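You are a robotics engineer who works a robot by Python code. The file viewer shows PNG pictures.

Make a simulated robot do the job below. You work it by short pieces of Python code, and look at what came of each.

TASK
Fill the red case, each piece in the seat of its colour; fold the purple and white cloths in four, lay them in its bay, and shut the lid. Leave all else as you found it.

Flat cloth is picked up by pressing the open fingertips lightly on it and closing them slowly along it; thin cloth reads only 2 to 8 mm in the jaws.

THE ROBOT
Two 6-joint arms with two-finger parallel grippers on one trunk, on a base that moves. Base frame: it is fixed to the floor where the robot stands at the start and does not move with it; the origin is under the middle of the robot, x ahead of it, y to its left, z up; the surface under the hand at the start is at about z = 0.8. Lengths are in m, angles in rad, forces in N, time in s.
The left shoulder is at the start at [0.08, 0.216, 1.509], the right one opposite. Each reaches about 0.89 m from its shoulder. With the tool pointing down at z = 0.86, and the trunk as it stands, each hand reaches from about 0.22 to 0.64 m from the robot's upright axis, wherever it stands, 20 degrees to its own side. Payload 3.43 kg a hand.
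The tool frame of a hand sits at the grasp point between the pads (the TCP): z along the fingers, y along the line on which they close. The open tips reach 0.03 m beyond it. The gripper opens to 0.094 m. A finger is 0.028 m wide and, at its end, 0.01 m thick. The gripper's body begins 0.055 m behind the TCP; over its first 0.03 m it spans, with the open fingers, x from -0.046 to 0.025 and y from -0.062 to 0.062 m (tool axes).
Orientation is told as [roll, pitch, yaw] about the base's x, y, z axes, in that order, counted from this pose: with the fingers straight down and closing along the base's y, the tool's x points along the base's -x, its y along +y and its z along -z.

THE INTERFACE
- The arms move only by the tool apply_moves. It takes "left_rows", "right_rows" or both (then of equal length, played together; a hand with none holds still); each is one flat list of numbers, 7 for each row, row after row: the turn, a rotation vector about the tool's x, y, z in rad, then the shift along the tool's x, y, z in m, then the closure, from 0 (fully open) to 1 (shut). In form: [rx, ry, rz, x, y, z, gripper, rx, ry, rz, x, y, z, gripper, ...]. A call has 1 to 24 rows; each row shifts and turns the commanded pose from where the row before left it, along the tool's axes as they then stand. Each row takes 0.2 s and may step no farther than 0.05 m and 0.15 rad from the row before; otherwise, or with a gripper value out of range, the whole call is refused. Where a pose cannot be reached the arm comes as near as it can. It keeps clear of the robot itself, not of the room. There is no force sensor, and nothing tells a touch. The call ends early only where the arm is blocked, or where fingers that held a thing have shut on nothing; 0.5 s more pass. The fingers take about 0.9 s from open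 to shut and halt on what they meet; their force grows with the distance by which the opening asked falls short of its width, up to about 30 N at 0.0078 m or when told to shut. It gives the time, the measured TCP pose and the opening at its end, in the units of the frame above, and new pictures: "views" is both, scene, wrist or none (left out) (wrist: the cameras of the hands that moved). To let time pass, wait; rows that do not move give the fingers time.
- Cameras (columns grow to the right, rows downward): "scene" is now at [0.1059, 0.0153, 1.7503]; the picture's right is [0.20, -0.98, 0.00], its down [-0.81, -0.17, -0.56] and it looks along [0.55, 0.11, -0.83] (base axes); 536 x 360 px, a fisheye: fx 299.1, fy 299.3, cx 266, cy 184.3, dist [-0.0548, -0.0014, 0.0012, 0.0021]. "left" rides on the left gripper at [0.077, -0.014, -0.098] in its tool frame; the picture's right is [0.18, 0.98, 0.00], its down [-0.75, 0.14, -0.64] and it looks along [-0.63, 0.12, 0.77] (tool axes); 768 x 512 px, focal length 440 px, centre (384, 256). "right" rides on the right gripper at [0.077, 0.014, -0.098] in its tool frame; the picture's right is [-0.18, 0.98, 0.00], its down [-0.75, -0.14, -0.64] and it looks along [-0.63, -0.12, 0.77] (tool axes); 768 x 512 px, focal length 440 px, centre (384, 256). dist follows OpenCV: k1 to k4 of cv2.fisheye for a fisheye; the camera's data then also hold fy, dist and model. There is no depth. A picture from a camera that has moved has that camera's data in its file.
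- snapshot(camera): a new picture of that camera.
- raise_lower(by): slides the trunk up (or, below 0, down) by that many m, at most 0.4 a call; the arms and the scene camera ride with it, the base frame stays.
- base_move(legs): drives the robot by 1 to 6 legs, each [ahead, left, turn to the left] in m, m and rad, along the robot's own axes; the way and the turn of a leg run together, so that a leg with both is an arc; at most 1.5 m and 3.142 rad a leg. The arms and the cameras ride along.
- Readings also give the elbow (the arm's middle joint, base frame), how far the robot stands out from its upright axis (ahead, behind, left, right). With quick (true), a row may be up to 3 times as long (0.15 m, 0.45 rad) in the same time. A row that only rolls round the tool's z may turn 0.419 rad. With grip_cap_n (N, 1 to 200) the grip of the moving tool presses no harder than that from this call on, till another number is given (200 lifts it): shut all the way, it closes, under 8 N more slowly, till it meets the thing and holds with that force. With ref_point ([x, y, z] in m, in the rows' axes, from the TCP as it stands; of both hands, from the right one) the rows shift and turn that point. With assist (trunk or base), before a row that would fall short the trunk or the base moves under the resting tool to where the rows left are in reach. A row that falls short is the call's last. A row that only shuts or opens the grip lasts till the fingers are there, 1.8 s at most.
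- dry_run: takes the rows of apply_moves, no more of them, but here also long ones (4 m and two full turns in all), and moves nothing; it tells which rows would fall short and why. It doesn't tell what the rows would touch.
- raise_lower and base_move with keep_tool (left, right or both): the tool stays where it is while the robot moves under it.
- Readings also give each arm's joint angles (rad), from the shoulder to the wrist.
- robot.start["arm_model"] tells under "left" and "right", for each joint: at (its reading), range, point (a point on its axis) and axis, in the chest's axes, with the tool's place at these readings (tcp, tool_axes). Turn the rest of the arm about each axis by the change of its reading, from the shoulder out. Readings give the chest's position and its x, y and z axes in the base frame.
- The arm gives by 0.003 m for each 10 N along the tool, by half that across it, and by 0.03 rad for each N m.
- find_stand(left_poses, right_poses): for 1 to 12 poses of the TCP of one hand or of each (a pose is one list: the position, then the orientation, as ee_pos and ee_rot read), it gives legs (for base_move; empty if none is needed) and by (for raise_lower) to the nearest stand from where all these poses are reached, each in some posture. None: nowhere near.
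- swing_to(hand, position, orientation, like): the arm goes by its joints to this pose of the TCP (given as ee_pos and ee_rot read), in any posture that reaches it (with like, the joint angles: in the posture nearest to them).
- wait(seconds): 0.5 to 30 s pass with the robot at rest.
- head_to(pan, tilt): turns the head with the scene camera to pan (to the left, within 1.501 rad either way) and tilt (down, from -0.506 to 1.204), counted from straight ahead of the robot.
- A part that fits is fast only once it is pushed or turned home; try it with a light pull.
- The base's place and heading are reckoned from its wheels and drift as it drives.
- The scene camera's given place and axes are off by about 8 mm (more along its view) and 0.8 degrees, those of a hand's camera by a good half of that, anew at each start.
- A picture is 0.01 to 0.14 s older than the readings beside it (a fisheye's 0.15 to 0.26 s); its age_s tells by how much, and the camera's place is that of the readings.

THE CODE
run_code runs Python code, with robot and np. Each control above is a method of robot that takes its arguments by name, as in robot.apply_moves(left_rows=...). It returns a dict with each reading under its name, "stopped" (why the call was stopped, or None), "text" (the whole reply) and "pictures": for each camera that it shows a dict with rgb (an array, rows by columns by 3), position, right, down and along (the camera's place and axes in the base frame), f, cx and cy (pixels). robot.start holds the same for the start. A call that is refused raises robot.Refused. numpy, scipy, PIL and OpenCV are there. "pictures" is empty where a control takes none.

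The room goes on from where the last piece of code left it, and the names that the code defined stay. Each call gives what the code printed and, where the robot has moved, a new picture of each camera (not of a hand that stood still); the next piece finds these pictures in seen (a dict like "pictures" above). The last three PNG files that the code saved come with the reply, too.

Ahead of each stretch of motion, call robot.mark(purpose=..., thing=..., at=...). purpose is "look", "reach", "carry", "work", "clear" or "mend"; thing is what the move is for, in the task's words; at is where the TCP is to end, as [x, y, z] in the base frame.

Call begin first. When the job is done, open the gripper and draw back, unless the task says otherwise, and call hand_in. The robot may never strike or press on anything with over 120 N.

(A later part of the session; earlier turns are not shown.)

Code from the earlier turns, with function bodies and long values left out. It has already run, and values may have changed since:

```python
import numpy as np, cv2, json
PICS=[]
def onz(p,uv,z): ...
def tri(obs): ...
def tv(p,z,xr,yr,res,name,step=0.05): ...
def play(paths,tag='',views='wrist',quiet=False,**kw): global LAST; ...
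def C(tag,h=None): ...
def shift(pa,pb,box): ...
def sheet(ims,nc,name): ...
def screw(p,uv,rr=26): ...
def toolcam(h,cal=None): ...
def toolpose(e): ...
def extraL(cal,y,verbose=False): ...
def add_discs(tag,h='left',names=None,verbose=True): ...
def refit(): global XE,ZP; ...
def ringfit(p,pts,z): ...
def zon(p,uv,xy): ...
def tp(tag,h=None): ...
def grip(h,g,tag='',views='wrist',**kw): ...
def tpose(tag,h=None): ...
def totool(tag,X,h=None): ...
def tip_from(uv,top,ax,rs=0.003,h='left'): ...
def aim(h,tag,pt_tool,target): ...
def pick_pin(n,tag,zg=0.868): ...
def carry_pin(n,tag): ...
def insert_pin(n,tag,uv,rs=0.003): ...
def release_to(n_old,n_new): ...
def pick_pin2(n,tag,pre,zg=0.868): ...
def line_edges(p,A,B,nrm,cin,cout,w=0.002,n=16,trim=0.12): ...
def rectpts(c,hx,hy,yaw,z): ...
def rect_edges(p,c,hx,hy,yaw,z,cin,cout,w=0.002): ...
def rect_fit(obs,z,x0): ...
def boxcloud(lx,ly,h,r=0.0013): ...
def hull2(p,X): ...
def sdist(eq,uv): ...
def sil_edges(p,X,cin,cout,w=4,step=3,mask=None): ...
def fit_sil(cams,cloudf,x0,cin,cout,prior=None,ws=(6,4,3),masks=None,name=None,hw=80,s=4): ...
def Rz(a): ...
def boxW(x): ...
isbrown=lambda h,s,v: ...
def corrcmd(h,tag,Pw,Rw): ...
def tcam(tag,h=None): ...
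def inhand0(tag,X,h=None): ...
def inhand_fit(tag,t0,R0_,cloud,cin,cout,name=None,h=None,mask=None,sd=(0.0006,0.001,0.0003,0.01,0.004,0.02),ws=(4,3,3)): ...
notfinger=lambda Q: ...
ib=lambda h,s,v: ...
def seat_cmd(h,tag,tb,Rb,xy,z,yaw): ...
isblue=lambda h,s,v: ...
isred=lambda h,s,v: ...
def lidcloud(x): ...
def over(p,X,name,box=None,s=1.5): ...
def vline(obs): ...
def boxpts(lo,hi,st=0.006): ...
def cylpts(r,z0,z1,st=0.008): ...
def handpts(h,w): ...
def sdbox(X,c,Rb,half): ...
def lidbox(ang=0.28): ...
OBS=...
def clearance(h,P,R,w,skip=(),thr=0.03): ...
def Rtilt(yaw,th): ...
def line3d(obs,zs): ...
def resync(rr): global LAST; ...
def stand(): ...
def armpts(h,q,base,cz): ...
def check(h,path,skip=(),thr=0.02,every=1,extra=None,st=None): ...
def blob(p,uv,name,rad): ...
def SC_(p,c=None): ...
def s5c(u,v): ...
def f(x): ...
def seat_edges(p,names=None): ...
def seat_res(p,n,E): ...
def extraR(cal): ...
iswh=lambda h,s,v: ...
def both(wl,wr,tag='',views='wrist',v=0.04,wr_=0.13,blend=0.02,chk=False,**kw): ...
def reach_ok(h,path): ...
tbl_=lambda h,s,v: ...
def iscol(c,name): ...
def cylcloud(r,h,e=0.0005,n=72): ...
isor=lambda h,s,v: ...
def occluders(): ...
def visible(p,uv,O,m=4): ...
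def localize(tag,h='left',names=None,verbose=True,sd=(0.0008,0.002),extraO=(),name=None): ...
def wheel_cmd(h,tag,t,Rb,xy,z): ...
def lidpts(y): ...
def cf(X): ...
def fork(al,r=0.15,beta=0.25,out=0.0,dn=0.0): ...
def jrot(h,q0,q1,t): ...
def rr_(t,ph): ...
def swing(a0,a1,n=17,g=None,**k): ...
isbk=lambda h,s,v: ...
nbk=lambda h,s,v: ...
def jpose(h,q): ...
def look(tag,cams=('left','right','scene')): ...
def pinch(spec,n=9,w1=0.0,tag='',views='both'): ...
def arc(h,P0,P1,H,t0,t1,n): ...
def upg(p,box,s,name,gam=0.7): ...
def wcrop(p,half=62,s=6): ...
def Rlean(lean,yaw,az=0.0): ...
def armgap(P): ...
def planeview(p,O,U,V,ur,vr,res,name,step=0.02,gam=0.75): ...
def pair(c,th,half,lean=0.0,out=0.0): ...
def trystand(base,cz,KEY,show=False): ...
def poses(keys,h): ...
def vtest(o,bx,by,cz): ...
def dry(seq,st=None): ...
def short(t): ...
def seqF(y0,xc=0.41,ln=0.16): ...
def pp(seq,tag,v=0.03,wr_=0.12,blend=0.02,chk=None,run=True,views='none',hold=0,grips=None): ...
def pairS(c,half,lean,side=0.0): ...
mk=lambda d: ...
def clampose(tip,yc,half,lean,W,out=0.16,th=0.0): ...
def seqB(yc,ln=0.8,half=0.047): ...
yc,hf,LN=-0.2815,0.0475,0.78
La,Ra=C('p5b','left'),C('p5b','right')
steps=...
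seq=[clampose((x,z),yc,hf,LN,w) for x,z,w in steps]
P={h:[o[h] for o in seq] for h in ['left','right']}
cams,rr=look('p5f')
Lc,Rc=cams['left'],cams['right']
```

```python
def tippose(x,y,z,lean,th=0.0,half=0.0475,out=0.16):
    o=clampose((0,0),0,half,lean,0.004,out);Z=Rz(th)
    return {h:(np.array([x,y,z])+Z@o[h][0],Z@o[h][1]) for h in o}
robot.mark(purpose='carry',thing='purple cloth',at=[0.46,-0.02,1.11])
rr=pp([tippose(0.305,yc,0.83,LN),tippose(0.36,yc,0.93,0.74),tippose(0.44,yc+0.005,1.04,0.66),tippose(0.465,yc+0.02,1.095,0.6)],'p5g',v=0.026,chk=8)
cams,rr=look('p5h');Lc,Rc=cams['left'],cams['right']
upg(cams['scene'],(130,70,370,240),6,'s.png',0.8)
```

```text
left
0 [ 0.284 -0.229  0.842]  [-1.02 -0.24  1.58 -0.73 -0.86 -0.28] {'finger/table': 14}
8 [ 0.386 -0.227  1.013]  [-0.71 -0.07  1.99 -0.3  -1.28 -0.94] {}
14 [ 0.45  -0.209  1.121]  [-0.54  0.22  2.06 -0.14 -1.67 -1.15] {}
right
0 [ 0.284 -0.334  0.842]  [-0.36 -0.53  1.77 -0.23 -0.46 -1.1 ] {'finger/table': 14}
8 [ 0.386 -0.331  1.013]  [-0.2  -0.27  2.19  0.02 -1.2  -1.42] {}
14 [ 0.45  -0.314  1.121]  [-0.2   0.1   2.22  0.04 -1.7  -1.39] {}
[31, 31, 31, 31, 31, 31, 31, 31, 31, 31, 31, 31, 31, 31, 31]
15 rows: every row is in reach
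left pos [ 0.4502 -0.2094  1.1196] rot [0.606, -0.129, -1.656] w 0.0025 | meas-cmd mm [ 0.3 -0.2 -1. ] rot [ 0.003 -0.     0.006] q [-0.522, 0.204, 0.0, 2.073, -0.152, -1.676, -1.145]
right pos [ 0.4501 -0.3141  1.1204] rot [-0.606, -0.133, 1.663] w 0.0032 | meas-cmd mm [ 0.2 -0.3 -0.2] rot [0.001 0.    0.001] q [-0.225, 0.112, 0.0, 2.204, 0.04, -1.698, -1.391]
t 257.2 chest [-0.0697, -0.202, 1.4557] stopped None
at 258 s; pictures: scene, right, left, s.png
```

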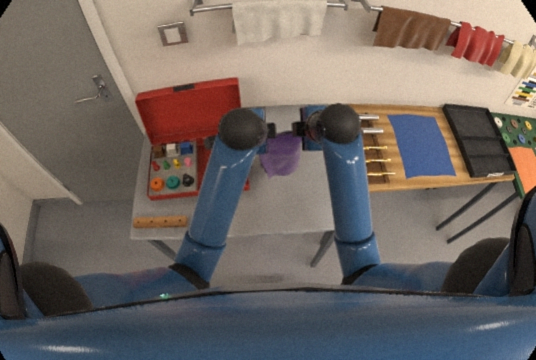

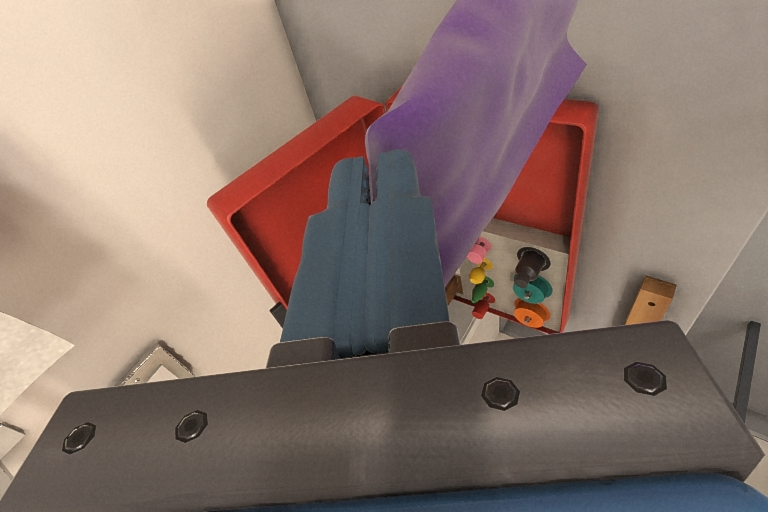

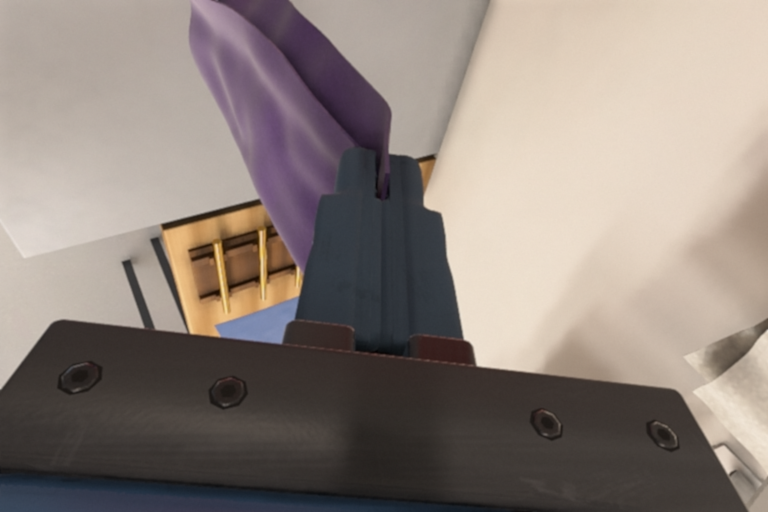

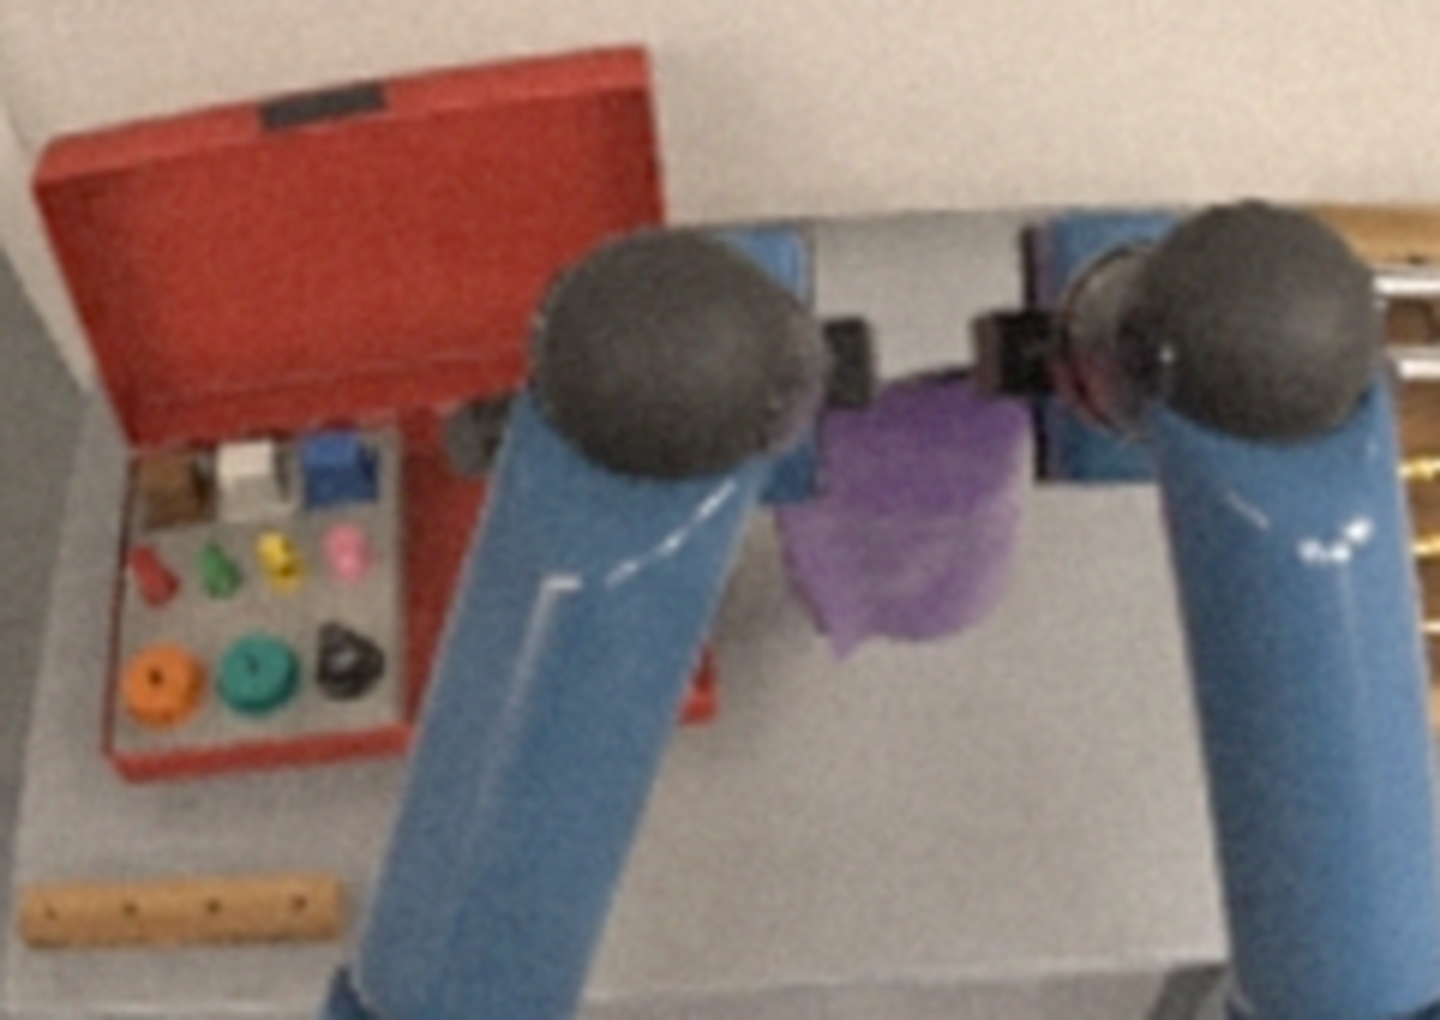

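```python
Sc=cams['scene']
print('corner',tri([(Rc,(587,66)),(Sc,(270.5,180))]))
upg(Rc,(440,0,640,350),3,'r.png',0.8)
Sb=SC_([p for c,t,p in PICS if t=='p5f'][-1])
tv(Sb,0.84,(0.42,0.70),(-0.20,0.08),0.0003,'s.png',0.02)
tv(Rc,0.84,(0.42,0.60),(-0.20,0.08),0.0003,'r2.png',0.02)
```

```text
corner (array([ 0.4543, -0.2365,  0.871 ]), array([0.0014, 0.0014]))
at 258 s; pictures: r.png, s.png, r2.png
```

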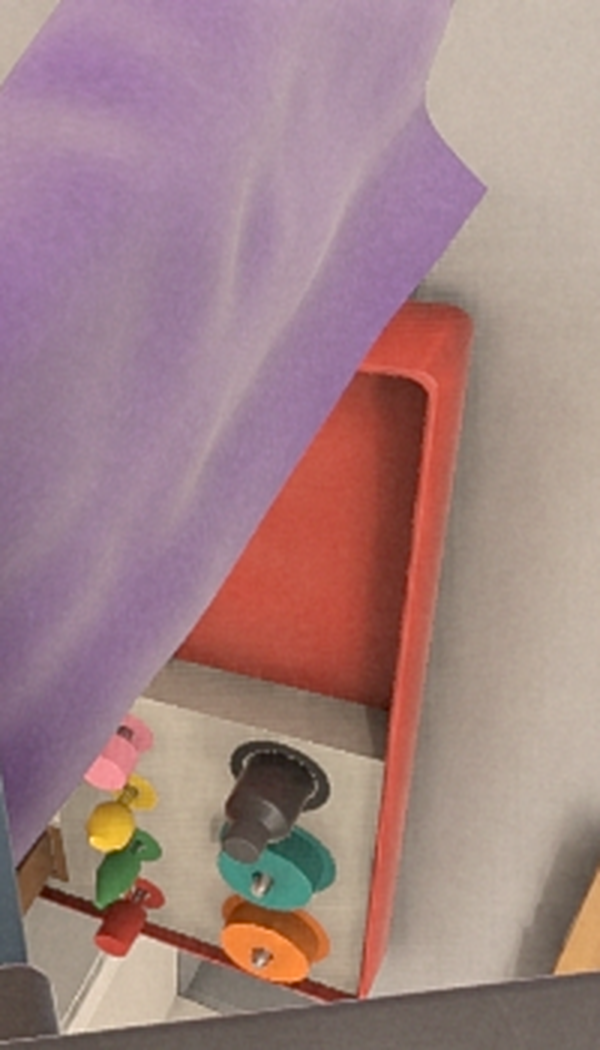

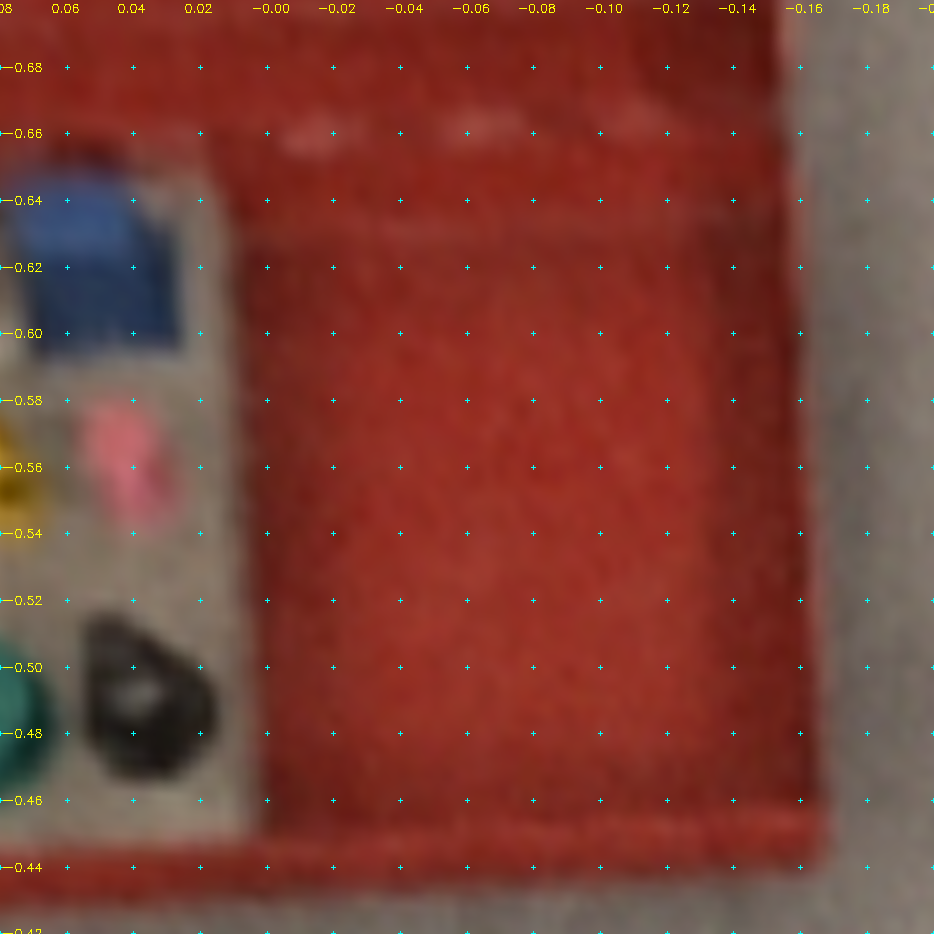

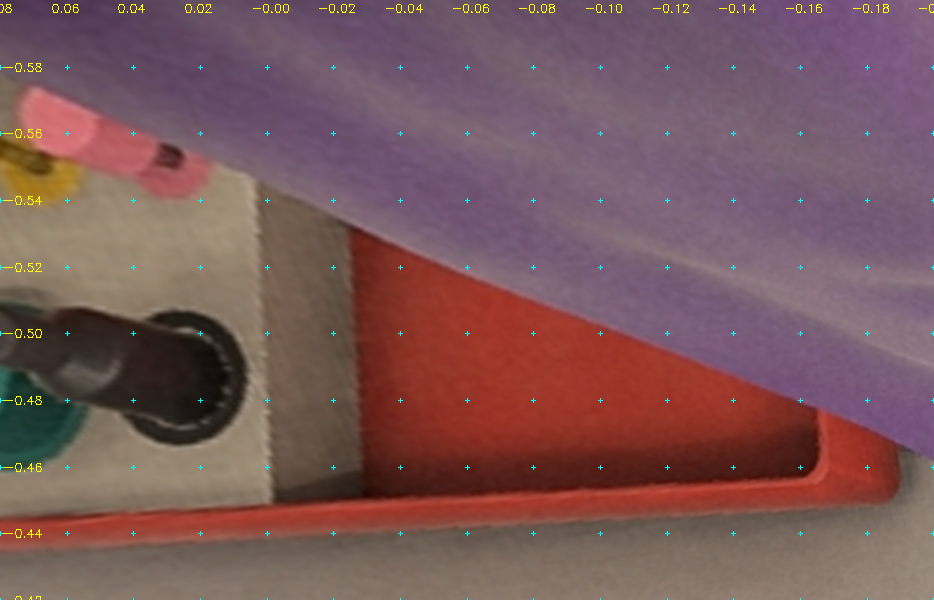

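```python
for k in ['lid','case']:
    c,R,hs=OBS[k];OBS[k]=(c+np.array([-0.002,-0.008,0]),R,hs)
TH=0.057
yb=lambda x:-0.0845+TH*(x-0.465)
bp=lambda x,z,ln=0.6:tippose(x,yb(x),z,ln,TH)
robot.mark(purpose='carry',thing='purple cloth to the bay',at=[0.52,-0.035,1.05])
rr=pp([tippose(0.468,-0.20,1.10,0.6,0.02),tippose(0.472,-0.11,1.098,0.6,0.05),bp(0.473,1.085),bp(0.473,1.052)],'p5i',v=0.018,blend=0.012,chk=8)
cams,rr=look('p5j');Lc,Rc=cams['left'],cams['right']
upg(cams['scene'],(130,70,370,240),6,'s.png',0.8)
```

```text
left
0 [ 0.45  -0.2    1.121]  [-0.52  0.21  2.08 -0.13 -1.68 -1.17] {}
8 [ 0.454 -0.066  1.123]  [-0.17  0.11  2.21  0.04 -1.71 -1.39] {}
13 [ 0.455 -0.033  1.078]  [-0.07  0.03  2.14  0.09 -1.56 -1.47] {}
right
0 [ 0.451 -0.305  1.121]  [-0.23  0.11  2.21  0.02 -1.7  -1.37] {}
8 [ 0.459 -0.17   1.123]  [-0.55  0.25  2.02 -0.13 -1.66 -1.16] {}
13 [ 0.461 -0.137  1.078]  [-0.61  0.24  1.87 -0.16 -1.51 -1.1 ] {}
[31, 31, 31, 31, 31, 31, 31, 31, 31, 31, 31, 31, 31, 31]
14 rows: every row is in reach
left pos [ 0.4549 -0.0326  1.0767] rot [0.606, -0.131, -1.602] w 0.0025 | meas-cmd mm [-0.1  0.1 -0.9] rot [ 0.001 -0.     0.003] q [-0.051, 0.019, 0.0, 2.154, 0.089, -1.56, -1.473]
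right pos [ 0.4616 -0.137   1.0767] rot [-0.606, -0.133, 1.721] w 0.0032 | meas-cmd mm [ 0.7  0.1 -0.9] rot [0.001 0.    0.002] q [-0.627, 0.253, 0.0, 1.852, -0.159, -1.506, -1.103]
t 262.4 chest [-0.0697, -0.2018, 1.4558] stopped None
at 263 s; pictures: scene, right, left, s.png
```

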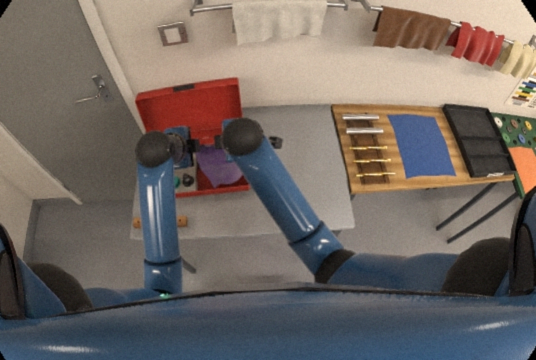

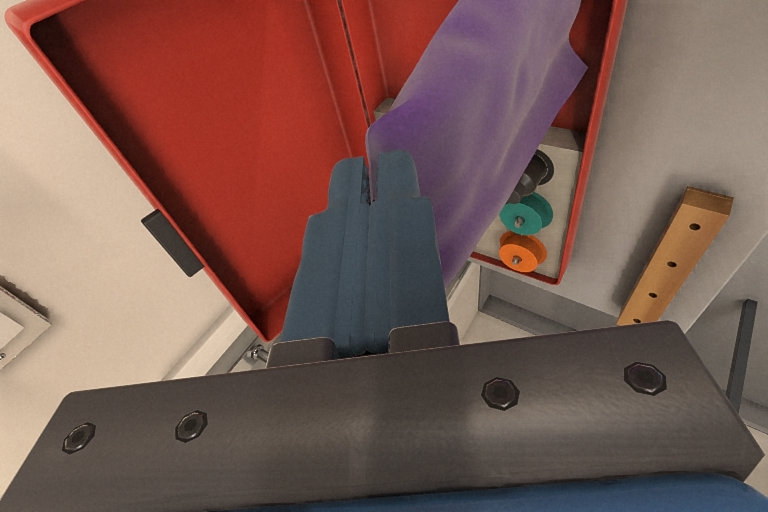

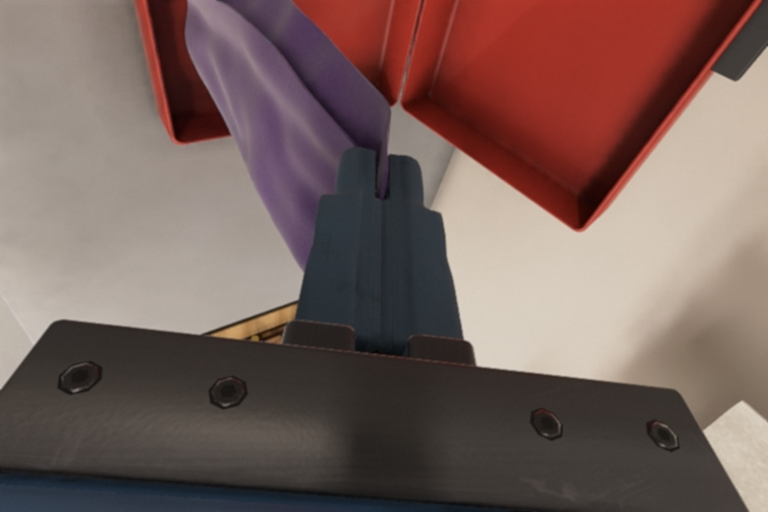

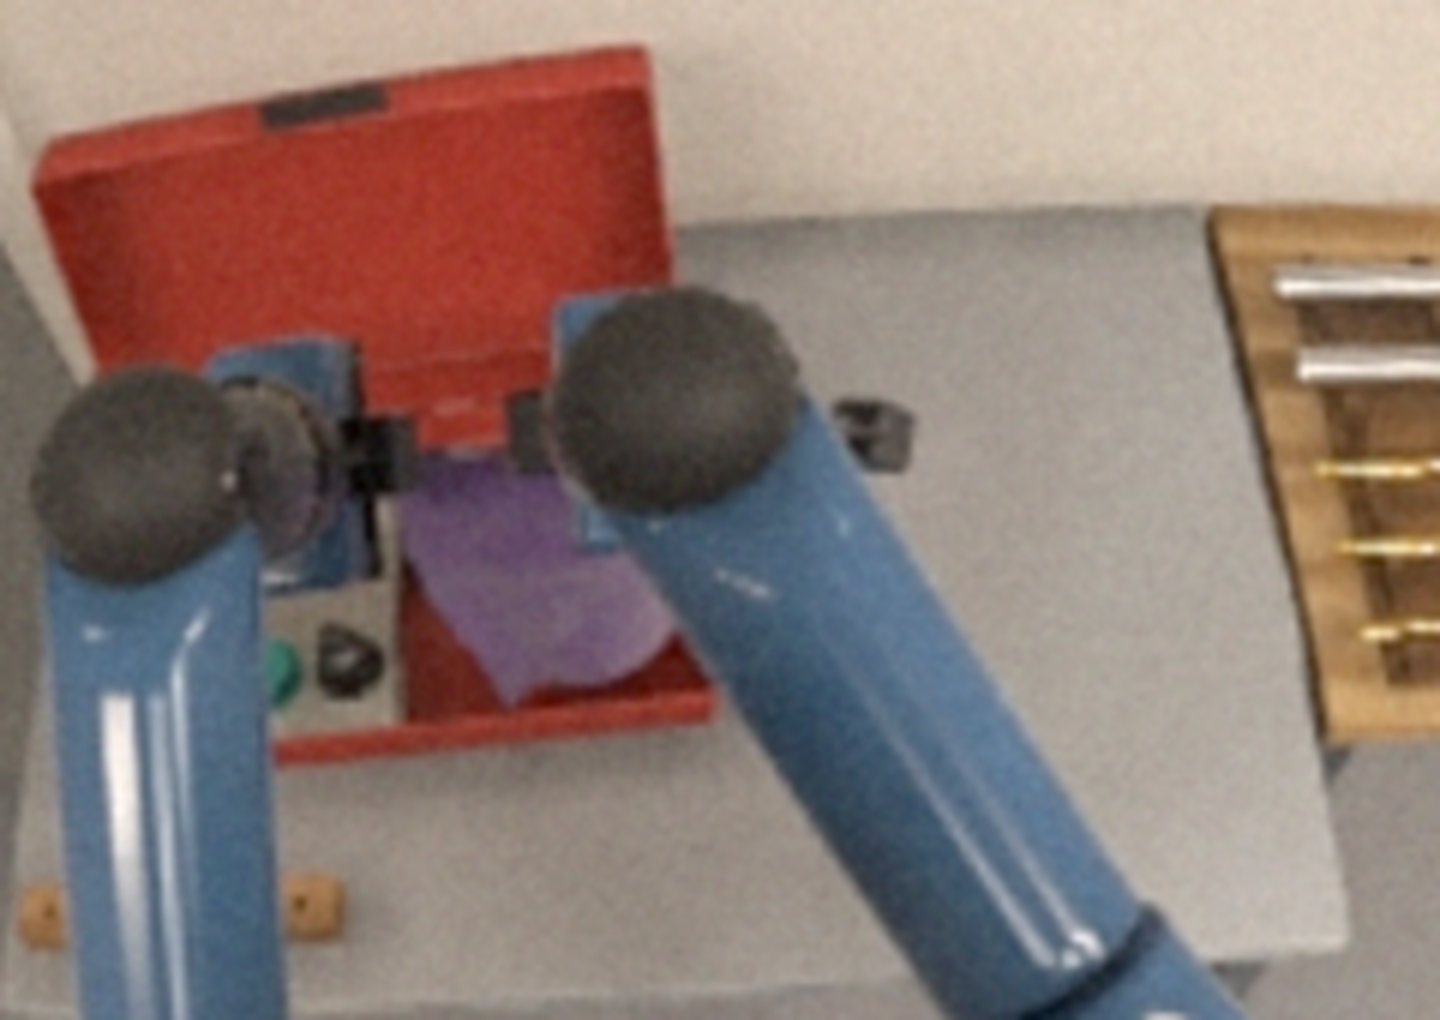

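```python
Sh=SC_([p for c,t,p in PICS if t=='p5h'][-1]);Sc=cams['scene']
planeview(Sh,(0.478,0,0),(0,-1,0),(0,0,1),(0.16,0.38),(0.80,1.12),0.0004,'s.png',gam=0.8)
planeview(Sc,(0.486,0,0),(0,-1,0),(0,0,1),(-0.02,0.20),(0.76,1.08),0.0004,'s2.png',gam=0.8)
```

```text
at 263 s; pictures: s.png, s2.png
```

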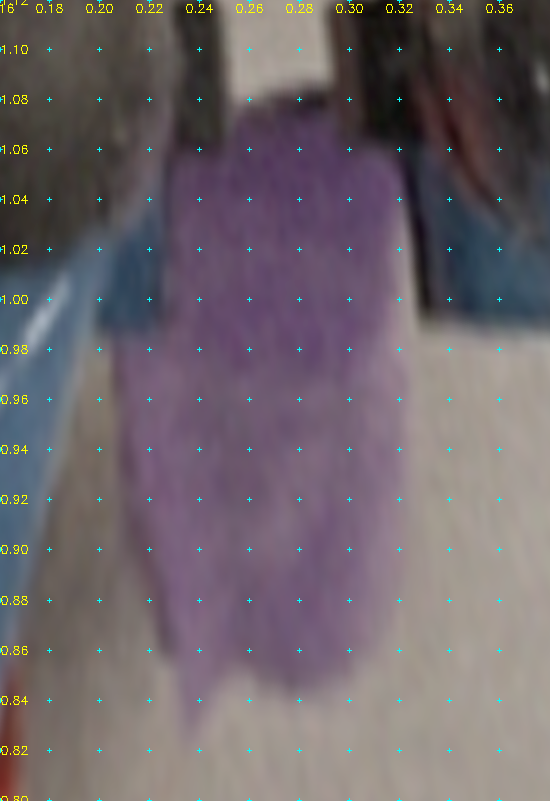

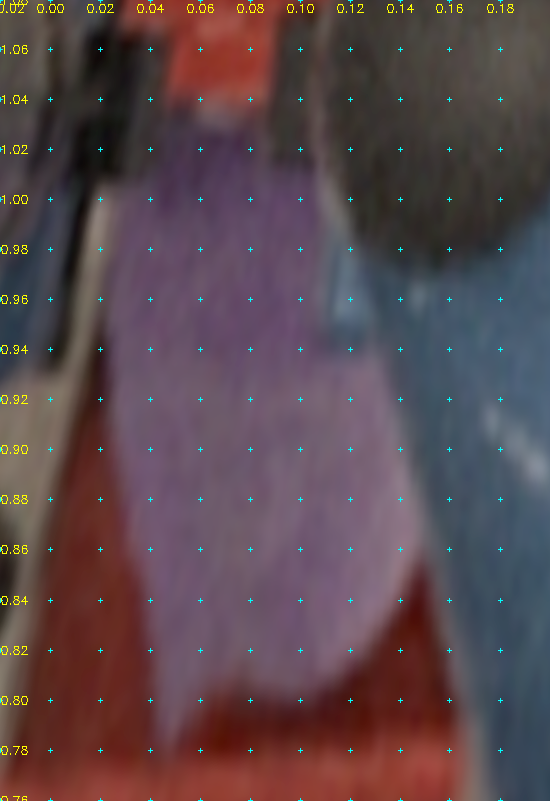

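```python
robot.mark(purpose='work',thing='purple cloth (second fold, in the bay)',at=[0.60,-0.025,0.93])
rr=pp([bp(0.479,1.043),bp(0.51,1.034),bp(0.545,1.017),bp(0.575,0.99)],'p5k',v=0.014,blend=0.008)
cams,rr=look('p5l');Lc,Rc=cams['left'],cams['right']
upg(cams['scene'],(160,90,300,210),9,'s.png',0.8)
```

```text
11 rows: every row is in reach
left pos [ 0.5574 -0.0269  1.0149] rot [0.607, -0.131, -1.602] w 0.0025 | meas-cmd mm [ 0.4 -0.  -0.7] rot [ 0.001 -0.001  0.003] q [-0.023, 0.225, 0.0, 1.686, 0.11, -1.302, -1.524]
right pos [ 0.5632 -0.1312  1.0147] rot [-0.604, -0.133, 1.723] w 0.0032 | meas-cmd mm [ 0.3  0.1 -0.9] rot [0.001 0.002 0.005] q [-0.52, 0.449, 0.0, 1.354, -0.105, -1.194, -1.162]
t 265.9 chest [-0.0697, -0.2019, 1.4558] stopped None
at 266 s; pictures: scene, right, left, s.png
```

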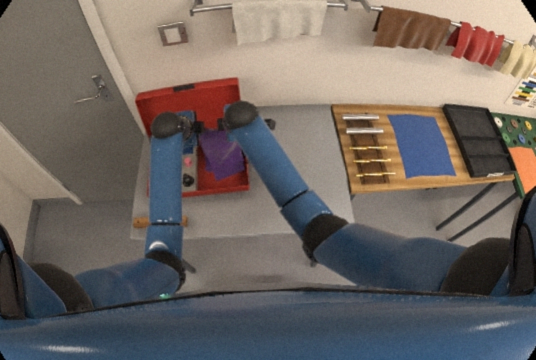

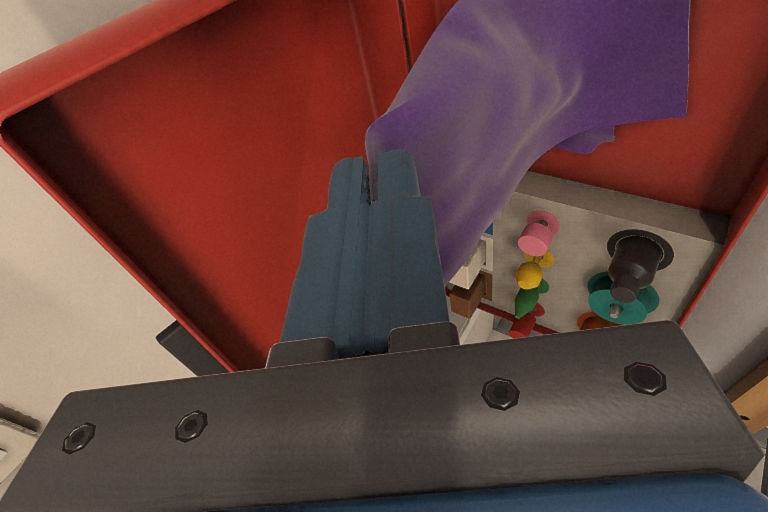

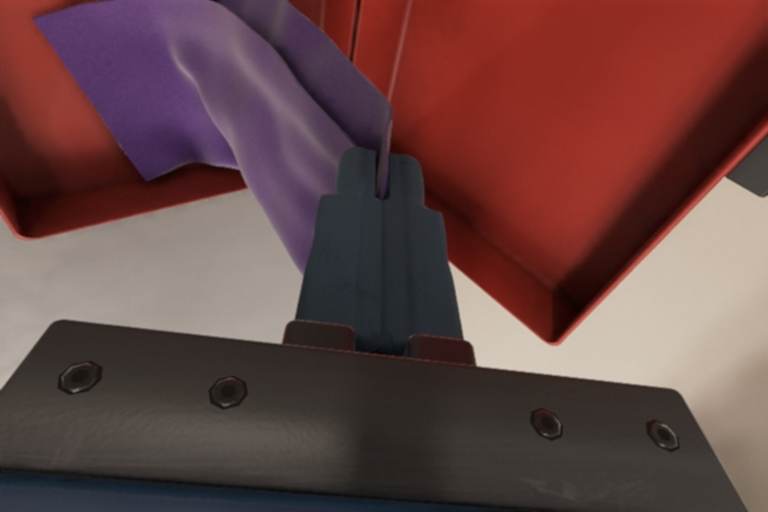

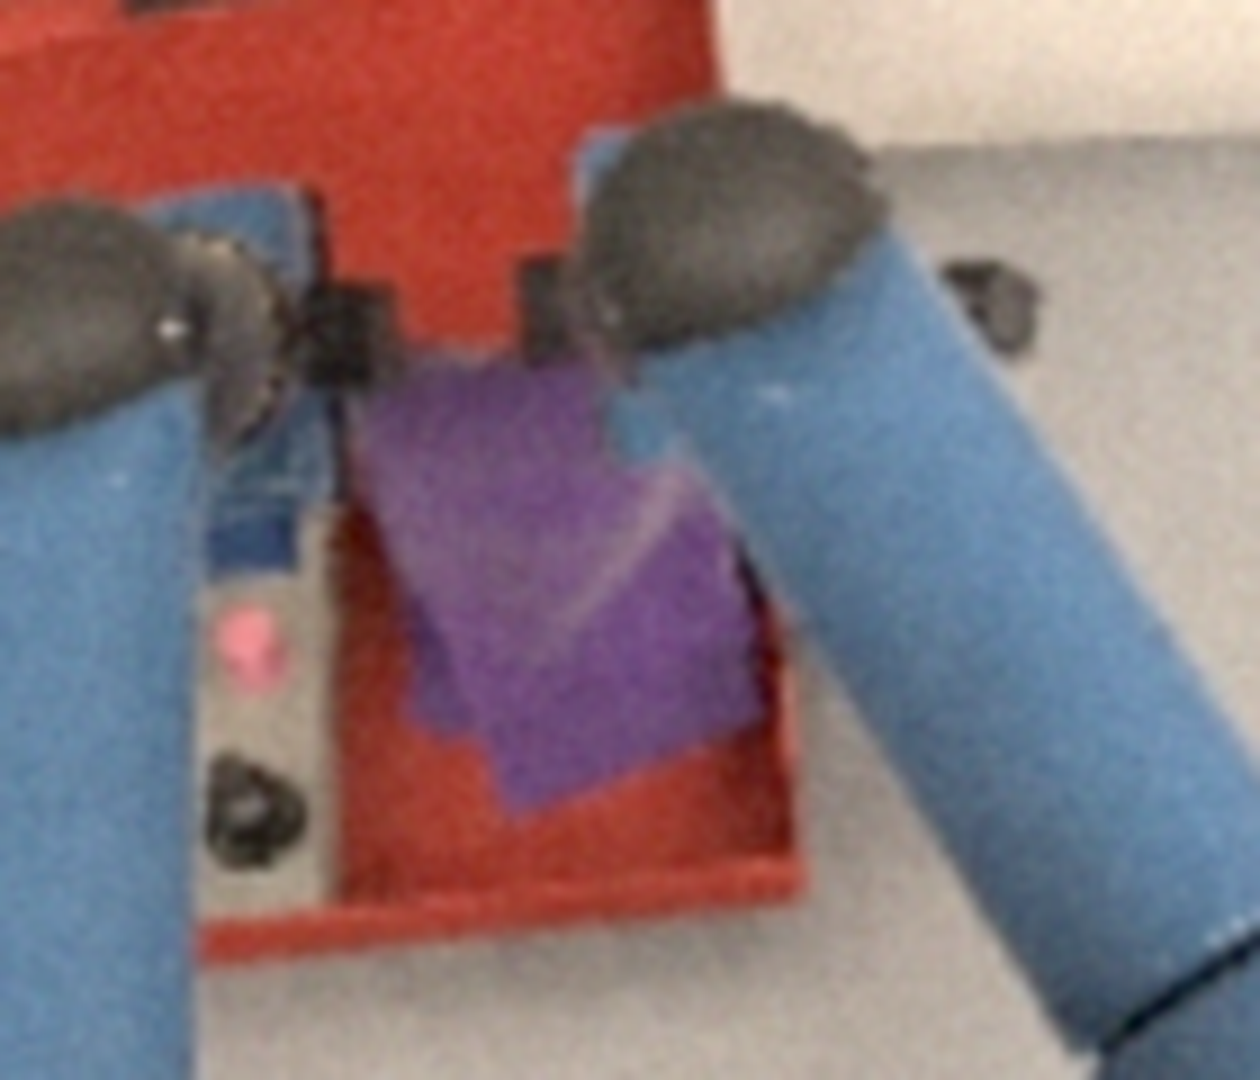

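```python
tv(Rc,0.807,(0.44,0.66),(-0.18,0.04),0.00025,'r.png',0.02);tv(Lc,0.807,(0.44,0.66),(-0.18,0.04),0.00025,'l.png',0.02)
upg(Rc,(520,80,700,200),6,'r2.png',0.7)
print(tri([(Rc,(687,116)),(Lc,(35,17))]))
```

```text
(array([ 0.4973, -0.0542,  0.804 ]), array([0.0009, 0.0009]))
at 266 s; pictures: r.png, l.png, r2.png
```

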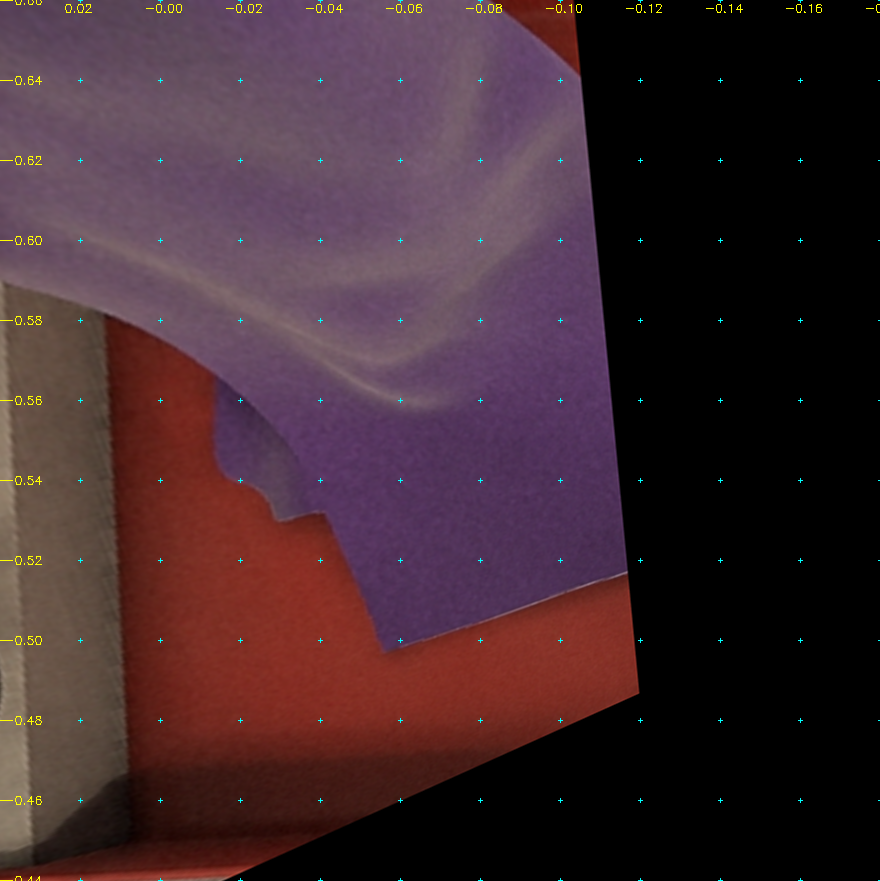

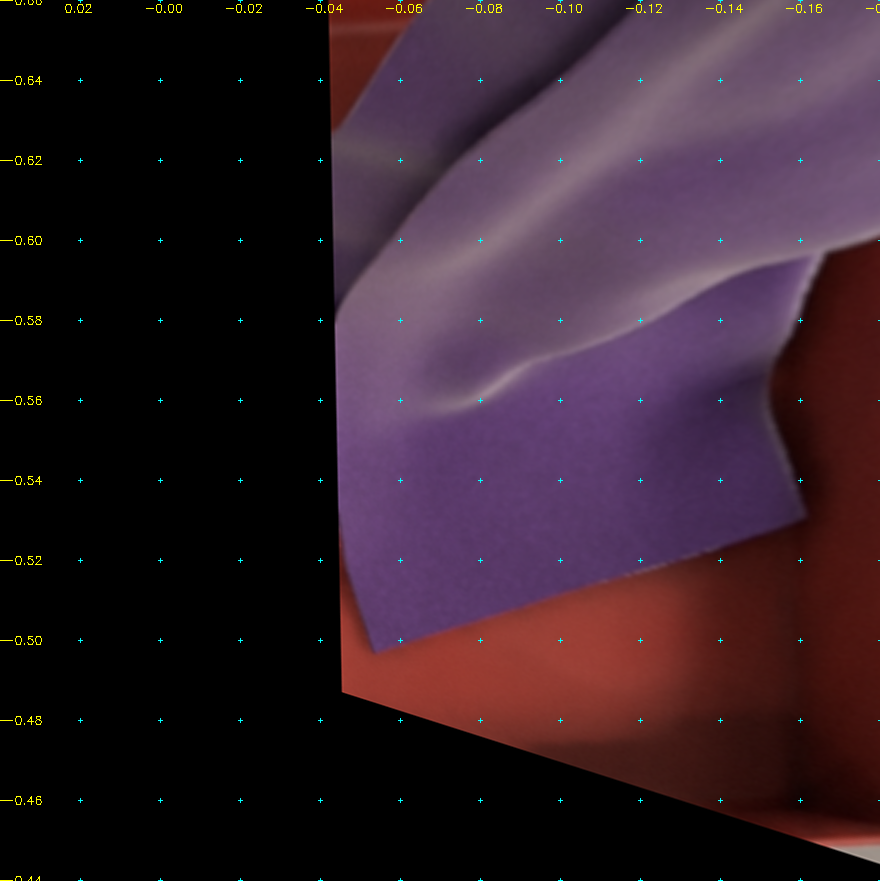

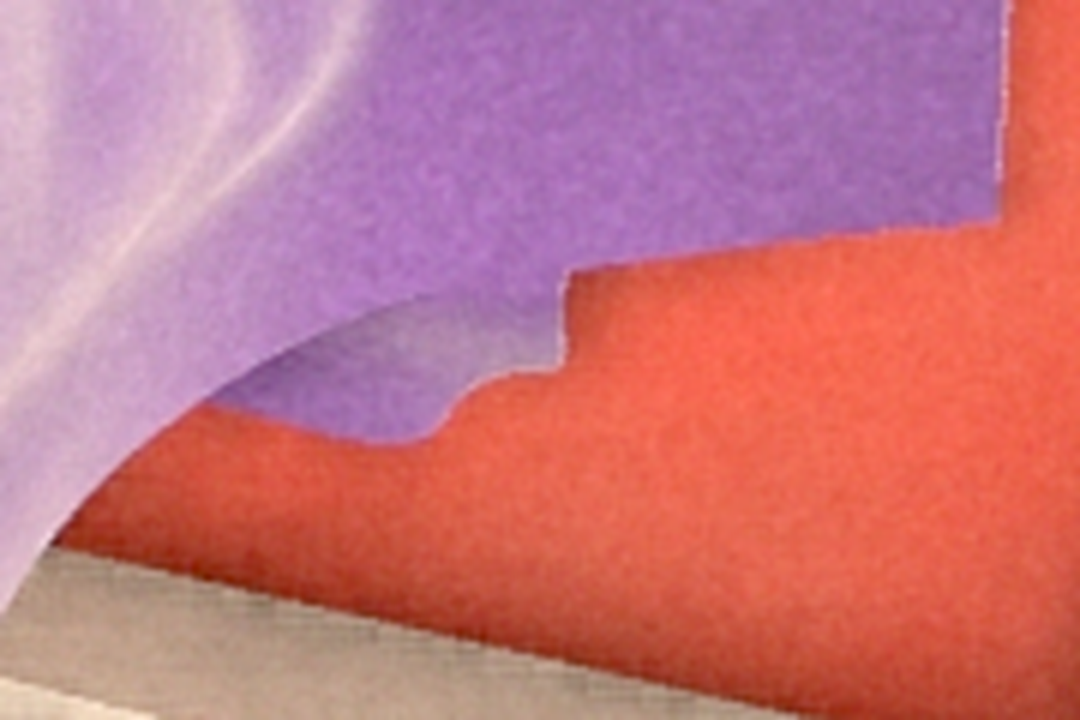

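```python
robot.mark(purpose='mend',thing='purple cloth (skewed end)',at=[0.35,-0.04,1.07])
rr=pp([bp(0.53,1.06),bp(0.485,1.10),bp(0.40,1.10),bp(0.355,1.085),bp(0.35,1.045)],'p5m',v=0.022,blend=0.015,chk=30)
robot.mark(purpose='work',thing='purple cloth (second fold, in the bay)',at=[0.52,-0.03,0.93])
rr=pp([bp(0.365,1.032),bp(0.40,1.012),bp(0.445,0.97),bp(0.49,0.925),bp(0.535,0.90)],'p5n',v=0.017,blend=0.012,chk=30)
cams,rr=look('p5o');Lc,Rc=cams['left'],cams['right']
upg(cams['scene'],(160,110,300,240),9,'s.png',0.8)
```

```text
left
0 [ 0.551 -0.027  1.026]  [-0.05  0.23  1.72  0.11 -1.33 -1.52] {}
15 [ 0.332 -0.04   1.071]  [-0.14 -0.32  2.45  0.05 -1.51 -1.42] {}
right
0 [ 0.557 -0.132  1.026]  [-0.51  0.42  1.43 -0.11 -1.24 -1.16] {}
15 [ 0.338 -0.144  1.071]  [-0.82 -0.02  2.17 -0.28 -1.6  -0.93] {}
[31, 31, 31, 31, 31, 31, 31, 31, 31, 31, 31, 31, 31, 31, 31, 31]
16 rows: every row is in reach
left pos [ 0.3322 -0.0399  1.0695] rot [0.606, -0.131, -1.602] w 0.0025 | meas-cmd mm [ 0.2 -0.2 -1.1] rot [ 0.001 -0.     0.003] q [-0.122, -0.335, 0.0, 2.459, 0.049, -1.506, -1.415]
right pos [ 0.3385 -0.144   1.07  ] rot [-0.606, -0.133, 1.721] w 0.0032 | meas-cmd mm [ 0.6  0.1 -0.6] rot [0.001 0.    0.002] q [-0.833, -0.005, 0.0, 2.159, -0.272, -1.59, -0.942]
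t 269.9 chest [-0.0699, -0.202, 1.4558] stopped None
left
0 [ 0.339 -0.039  1.065]  [-0.14 -0.31  2.42  0.05 -1.5  -1.42] {}
15 [ 0.517 -0.029  0.926]  [-0.06  0.1   1.56  0.12 -1.06 -1.54] {}
right
0 [ 0.345 -0.144  1.065]  [-0.8  -0.01  2.15 -0.27 -1.57 -0.94] {}
15 [ 0.523 -0.134  0.926]  [-0.54  0.32  1.27 -0.15 -0.99 -1.08] {}
[31, 31, 31, 31, 31, 31, 31, 31, 31, 31, 31, 31, 31, 31, 31, 31]
16 rows: every row is in reach
left pos [ 0.5177 -0.0297  0.9247] rot [0.607, -0.131, -1.602] w 0.0025 | meas-cmd mm [ 0.7 -0.5 -0.9] rot [ 0.001 -0.001  0.003] q [-0.033, 0.091, 0.0, 1.576, 0.115, -1.058, -1.543]
right pos [ 0.5233 -0.1338  0.9251] rot [-0.606, -0.133, 1.723] w 0.0032 | meas-cmd mm [ 0.4 -0.2 -0.5] rot [0.001 0.    0.004] q [-0.557, 0.335, 0.0, 1.248, -0.143, -0.979, -1.093]
t 275.0 chest [-0.0698, -0.2019, 1.4558] stopped None
at 275 s; pictures: scene, right, left, s.png
```

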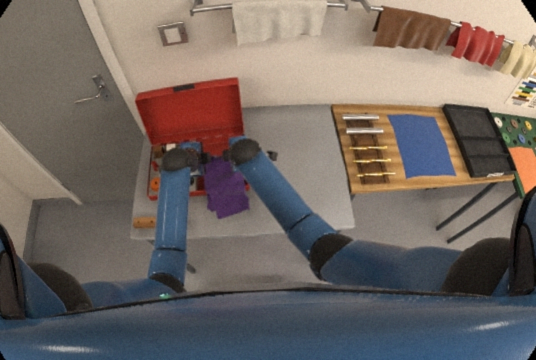

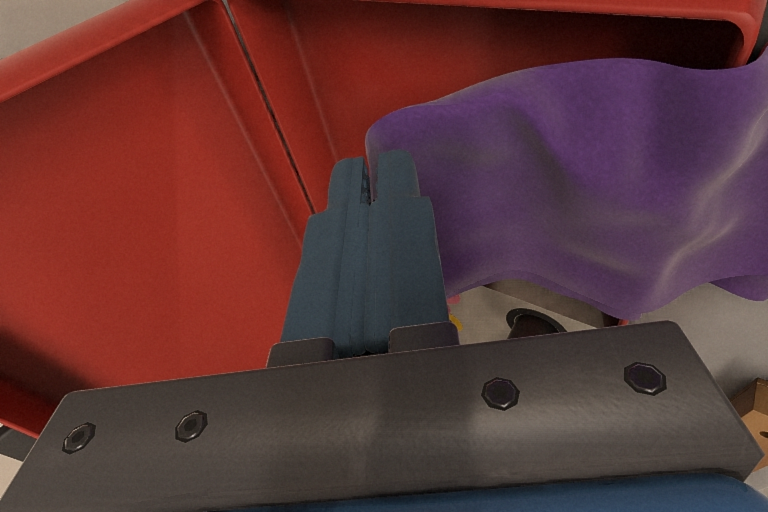

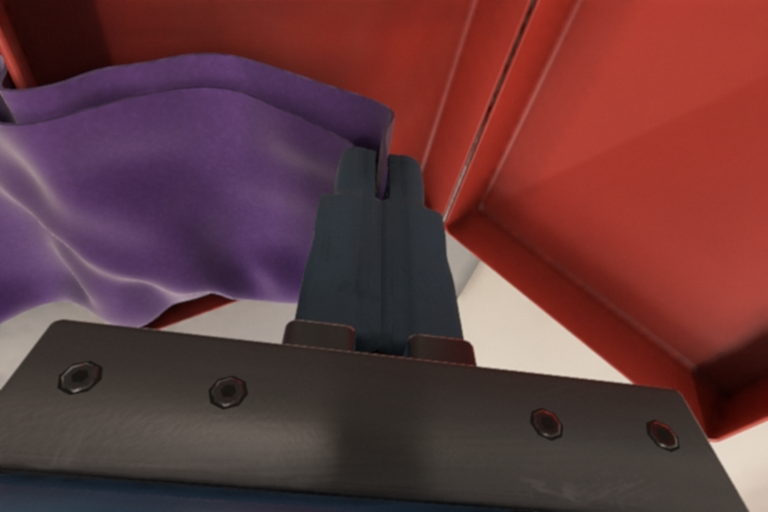

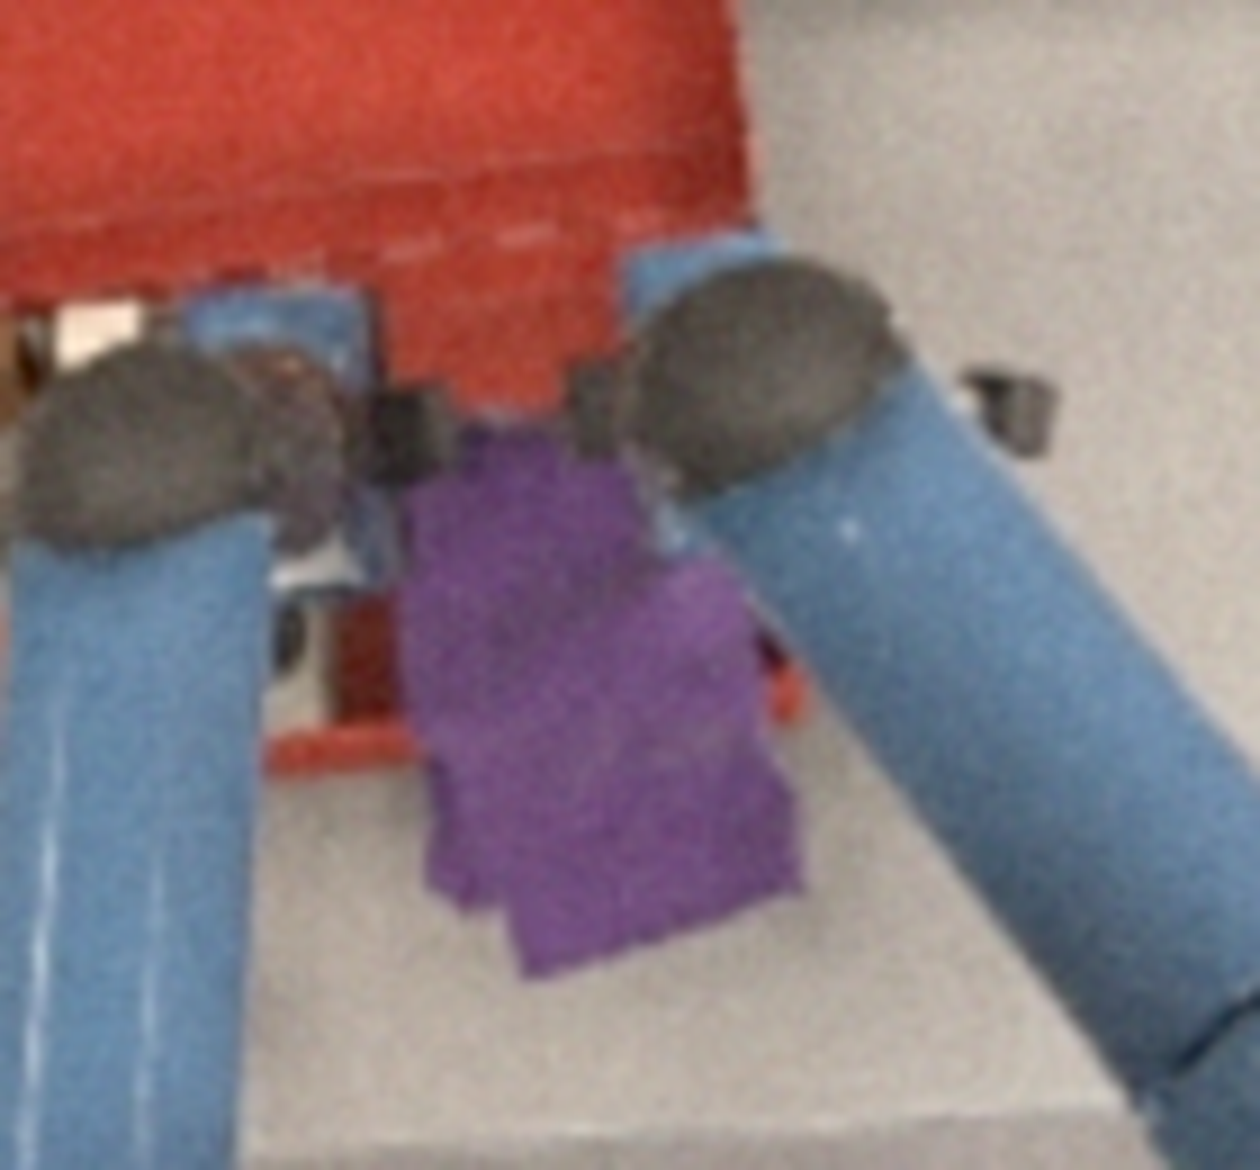

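```python
tv(cams['scene'],0.803,(0.32,0.56),(-0.20,0.04),0.0004,'s0.png',0.02)
rr=pp([bp(0.57,0.885),bp(0.60,0.877)],'p5p',v=0.013,blend=0.01,chk=30)
cams,rr=look('p5q');Lc,Rc=cams['left'],cams['right']
upg(cams['scene'],(160,110,300,240),9,'s.png',0.8)
```

```text
left
0 [ 0.523 -0.029  0.923]  [-0.05  0.12  1.53  0.12 -1.05 -1.55] {}
6 [ 0.582 -0.025  0.903]  [-0.04  0.3   1.22  0.14 -0.92 -1.58] {}
right
0 [ 0.529 -0.133  0.923]  [-0.53  0.34  1.23 -0.15 -0.97 -1.09] {}
6 [ 0.588 -0.13   0.903]  [-0.48  0.55  0.83 -0.13 -0.77 -1.12] {}
[31, 31, 31, 31, 31, 31, 31]
7 rows: every row is in reach
left pos [ 0.5827 -0.0255  0.9017] rot [0.607, -0.131, -1.602] w 0.0025 | meas-cmd mm [ 0.7 -0.  -0.9] rot [ 0.001 -0.001  0.003] q [-0.017, 0.288, 0.0, 1.243, 0.136, -0.925, -1.581]
right pos [ 0.5879 -0.1296  0.9017] rot [-0.604, -0.133, 1.723] w 0.0032 | meas-cmd mm [-0.   0.3 -0.9] rot [0.001 0.002 0.005] q [-0.499, 0.572, 0.0, 0.791, -0.126, -0.754, -1.126]
t 276.8 chest [-0.0695, -0.2018, 1.4557] stopped None
at 277 s; pictures: scene, right, left, s0.png, s.png
```

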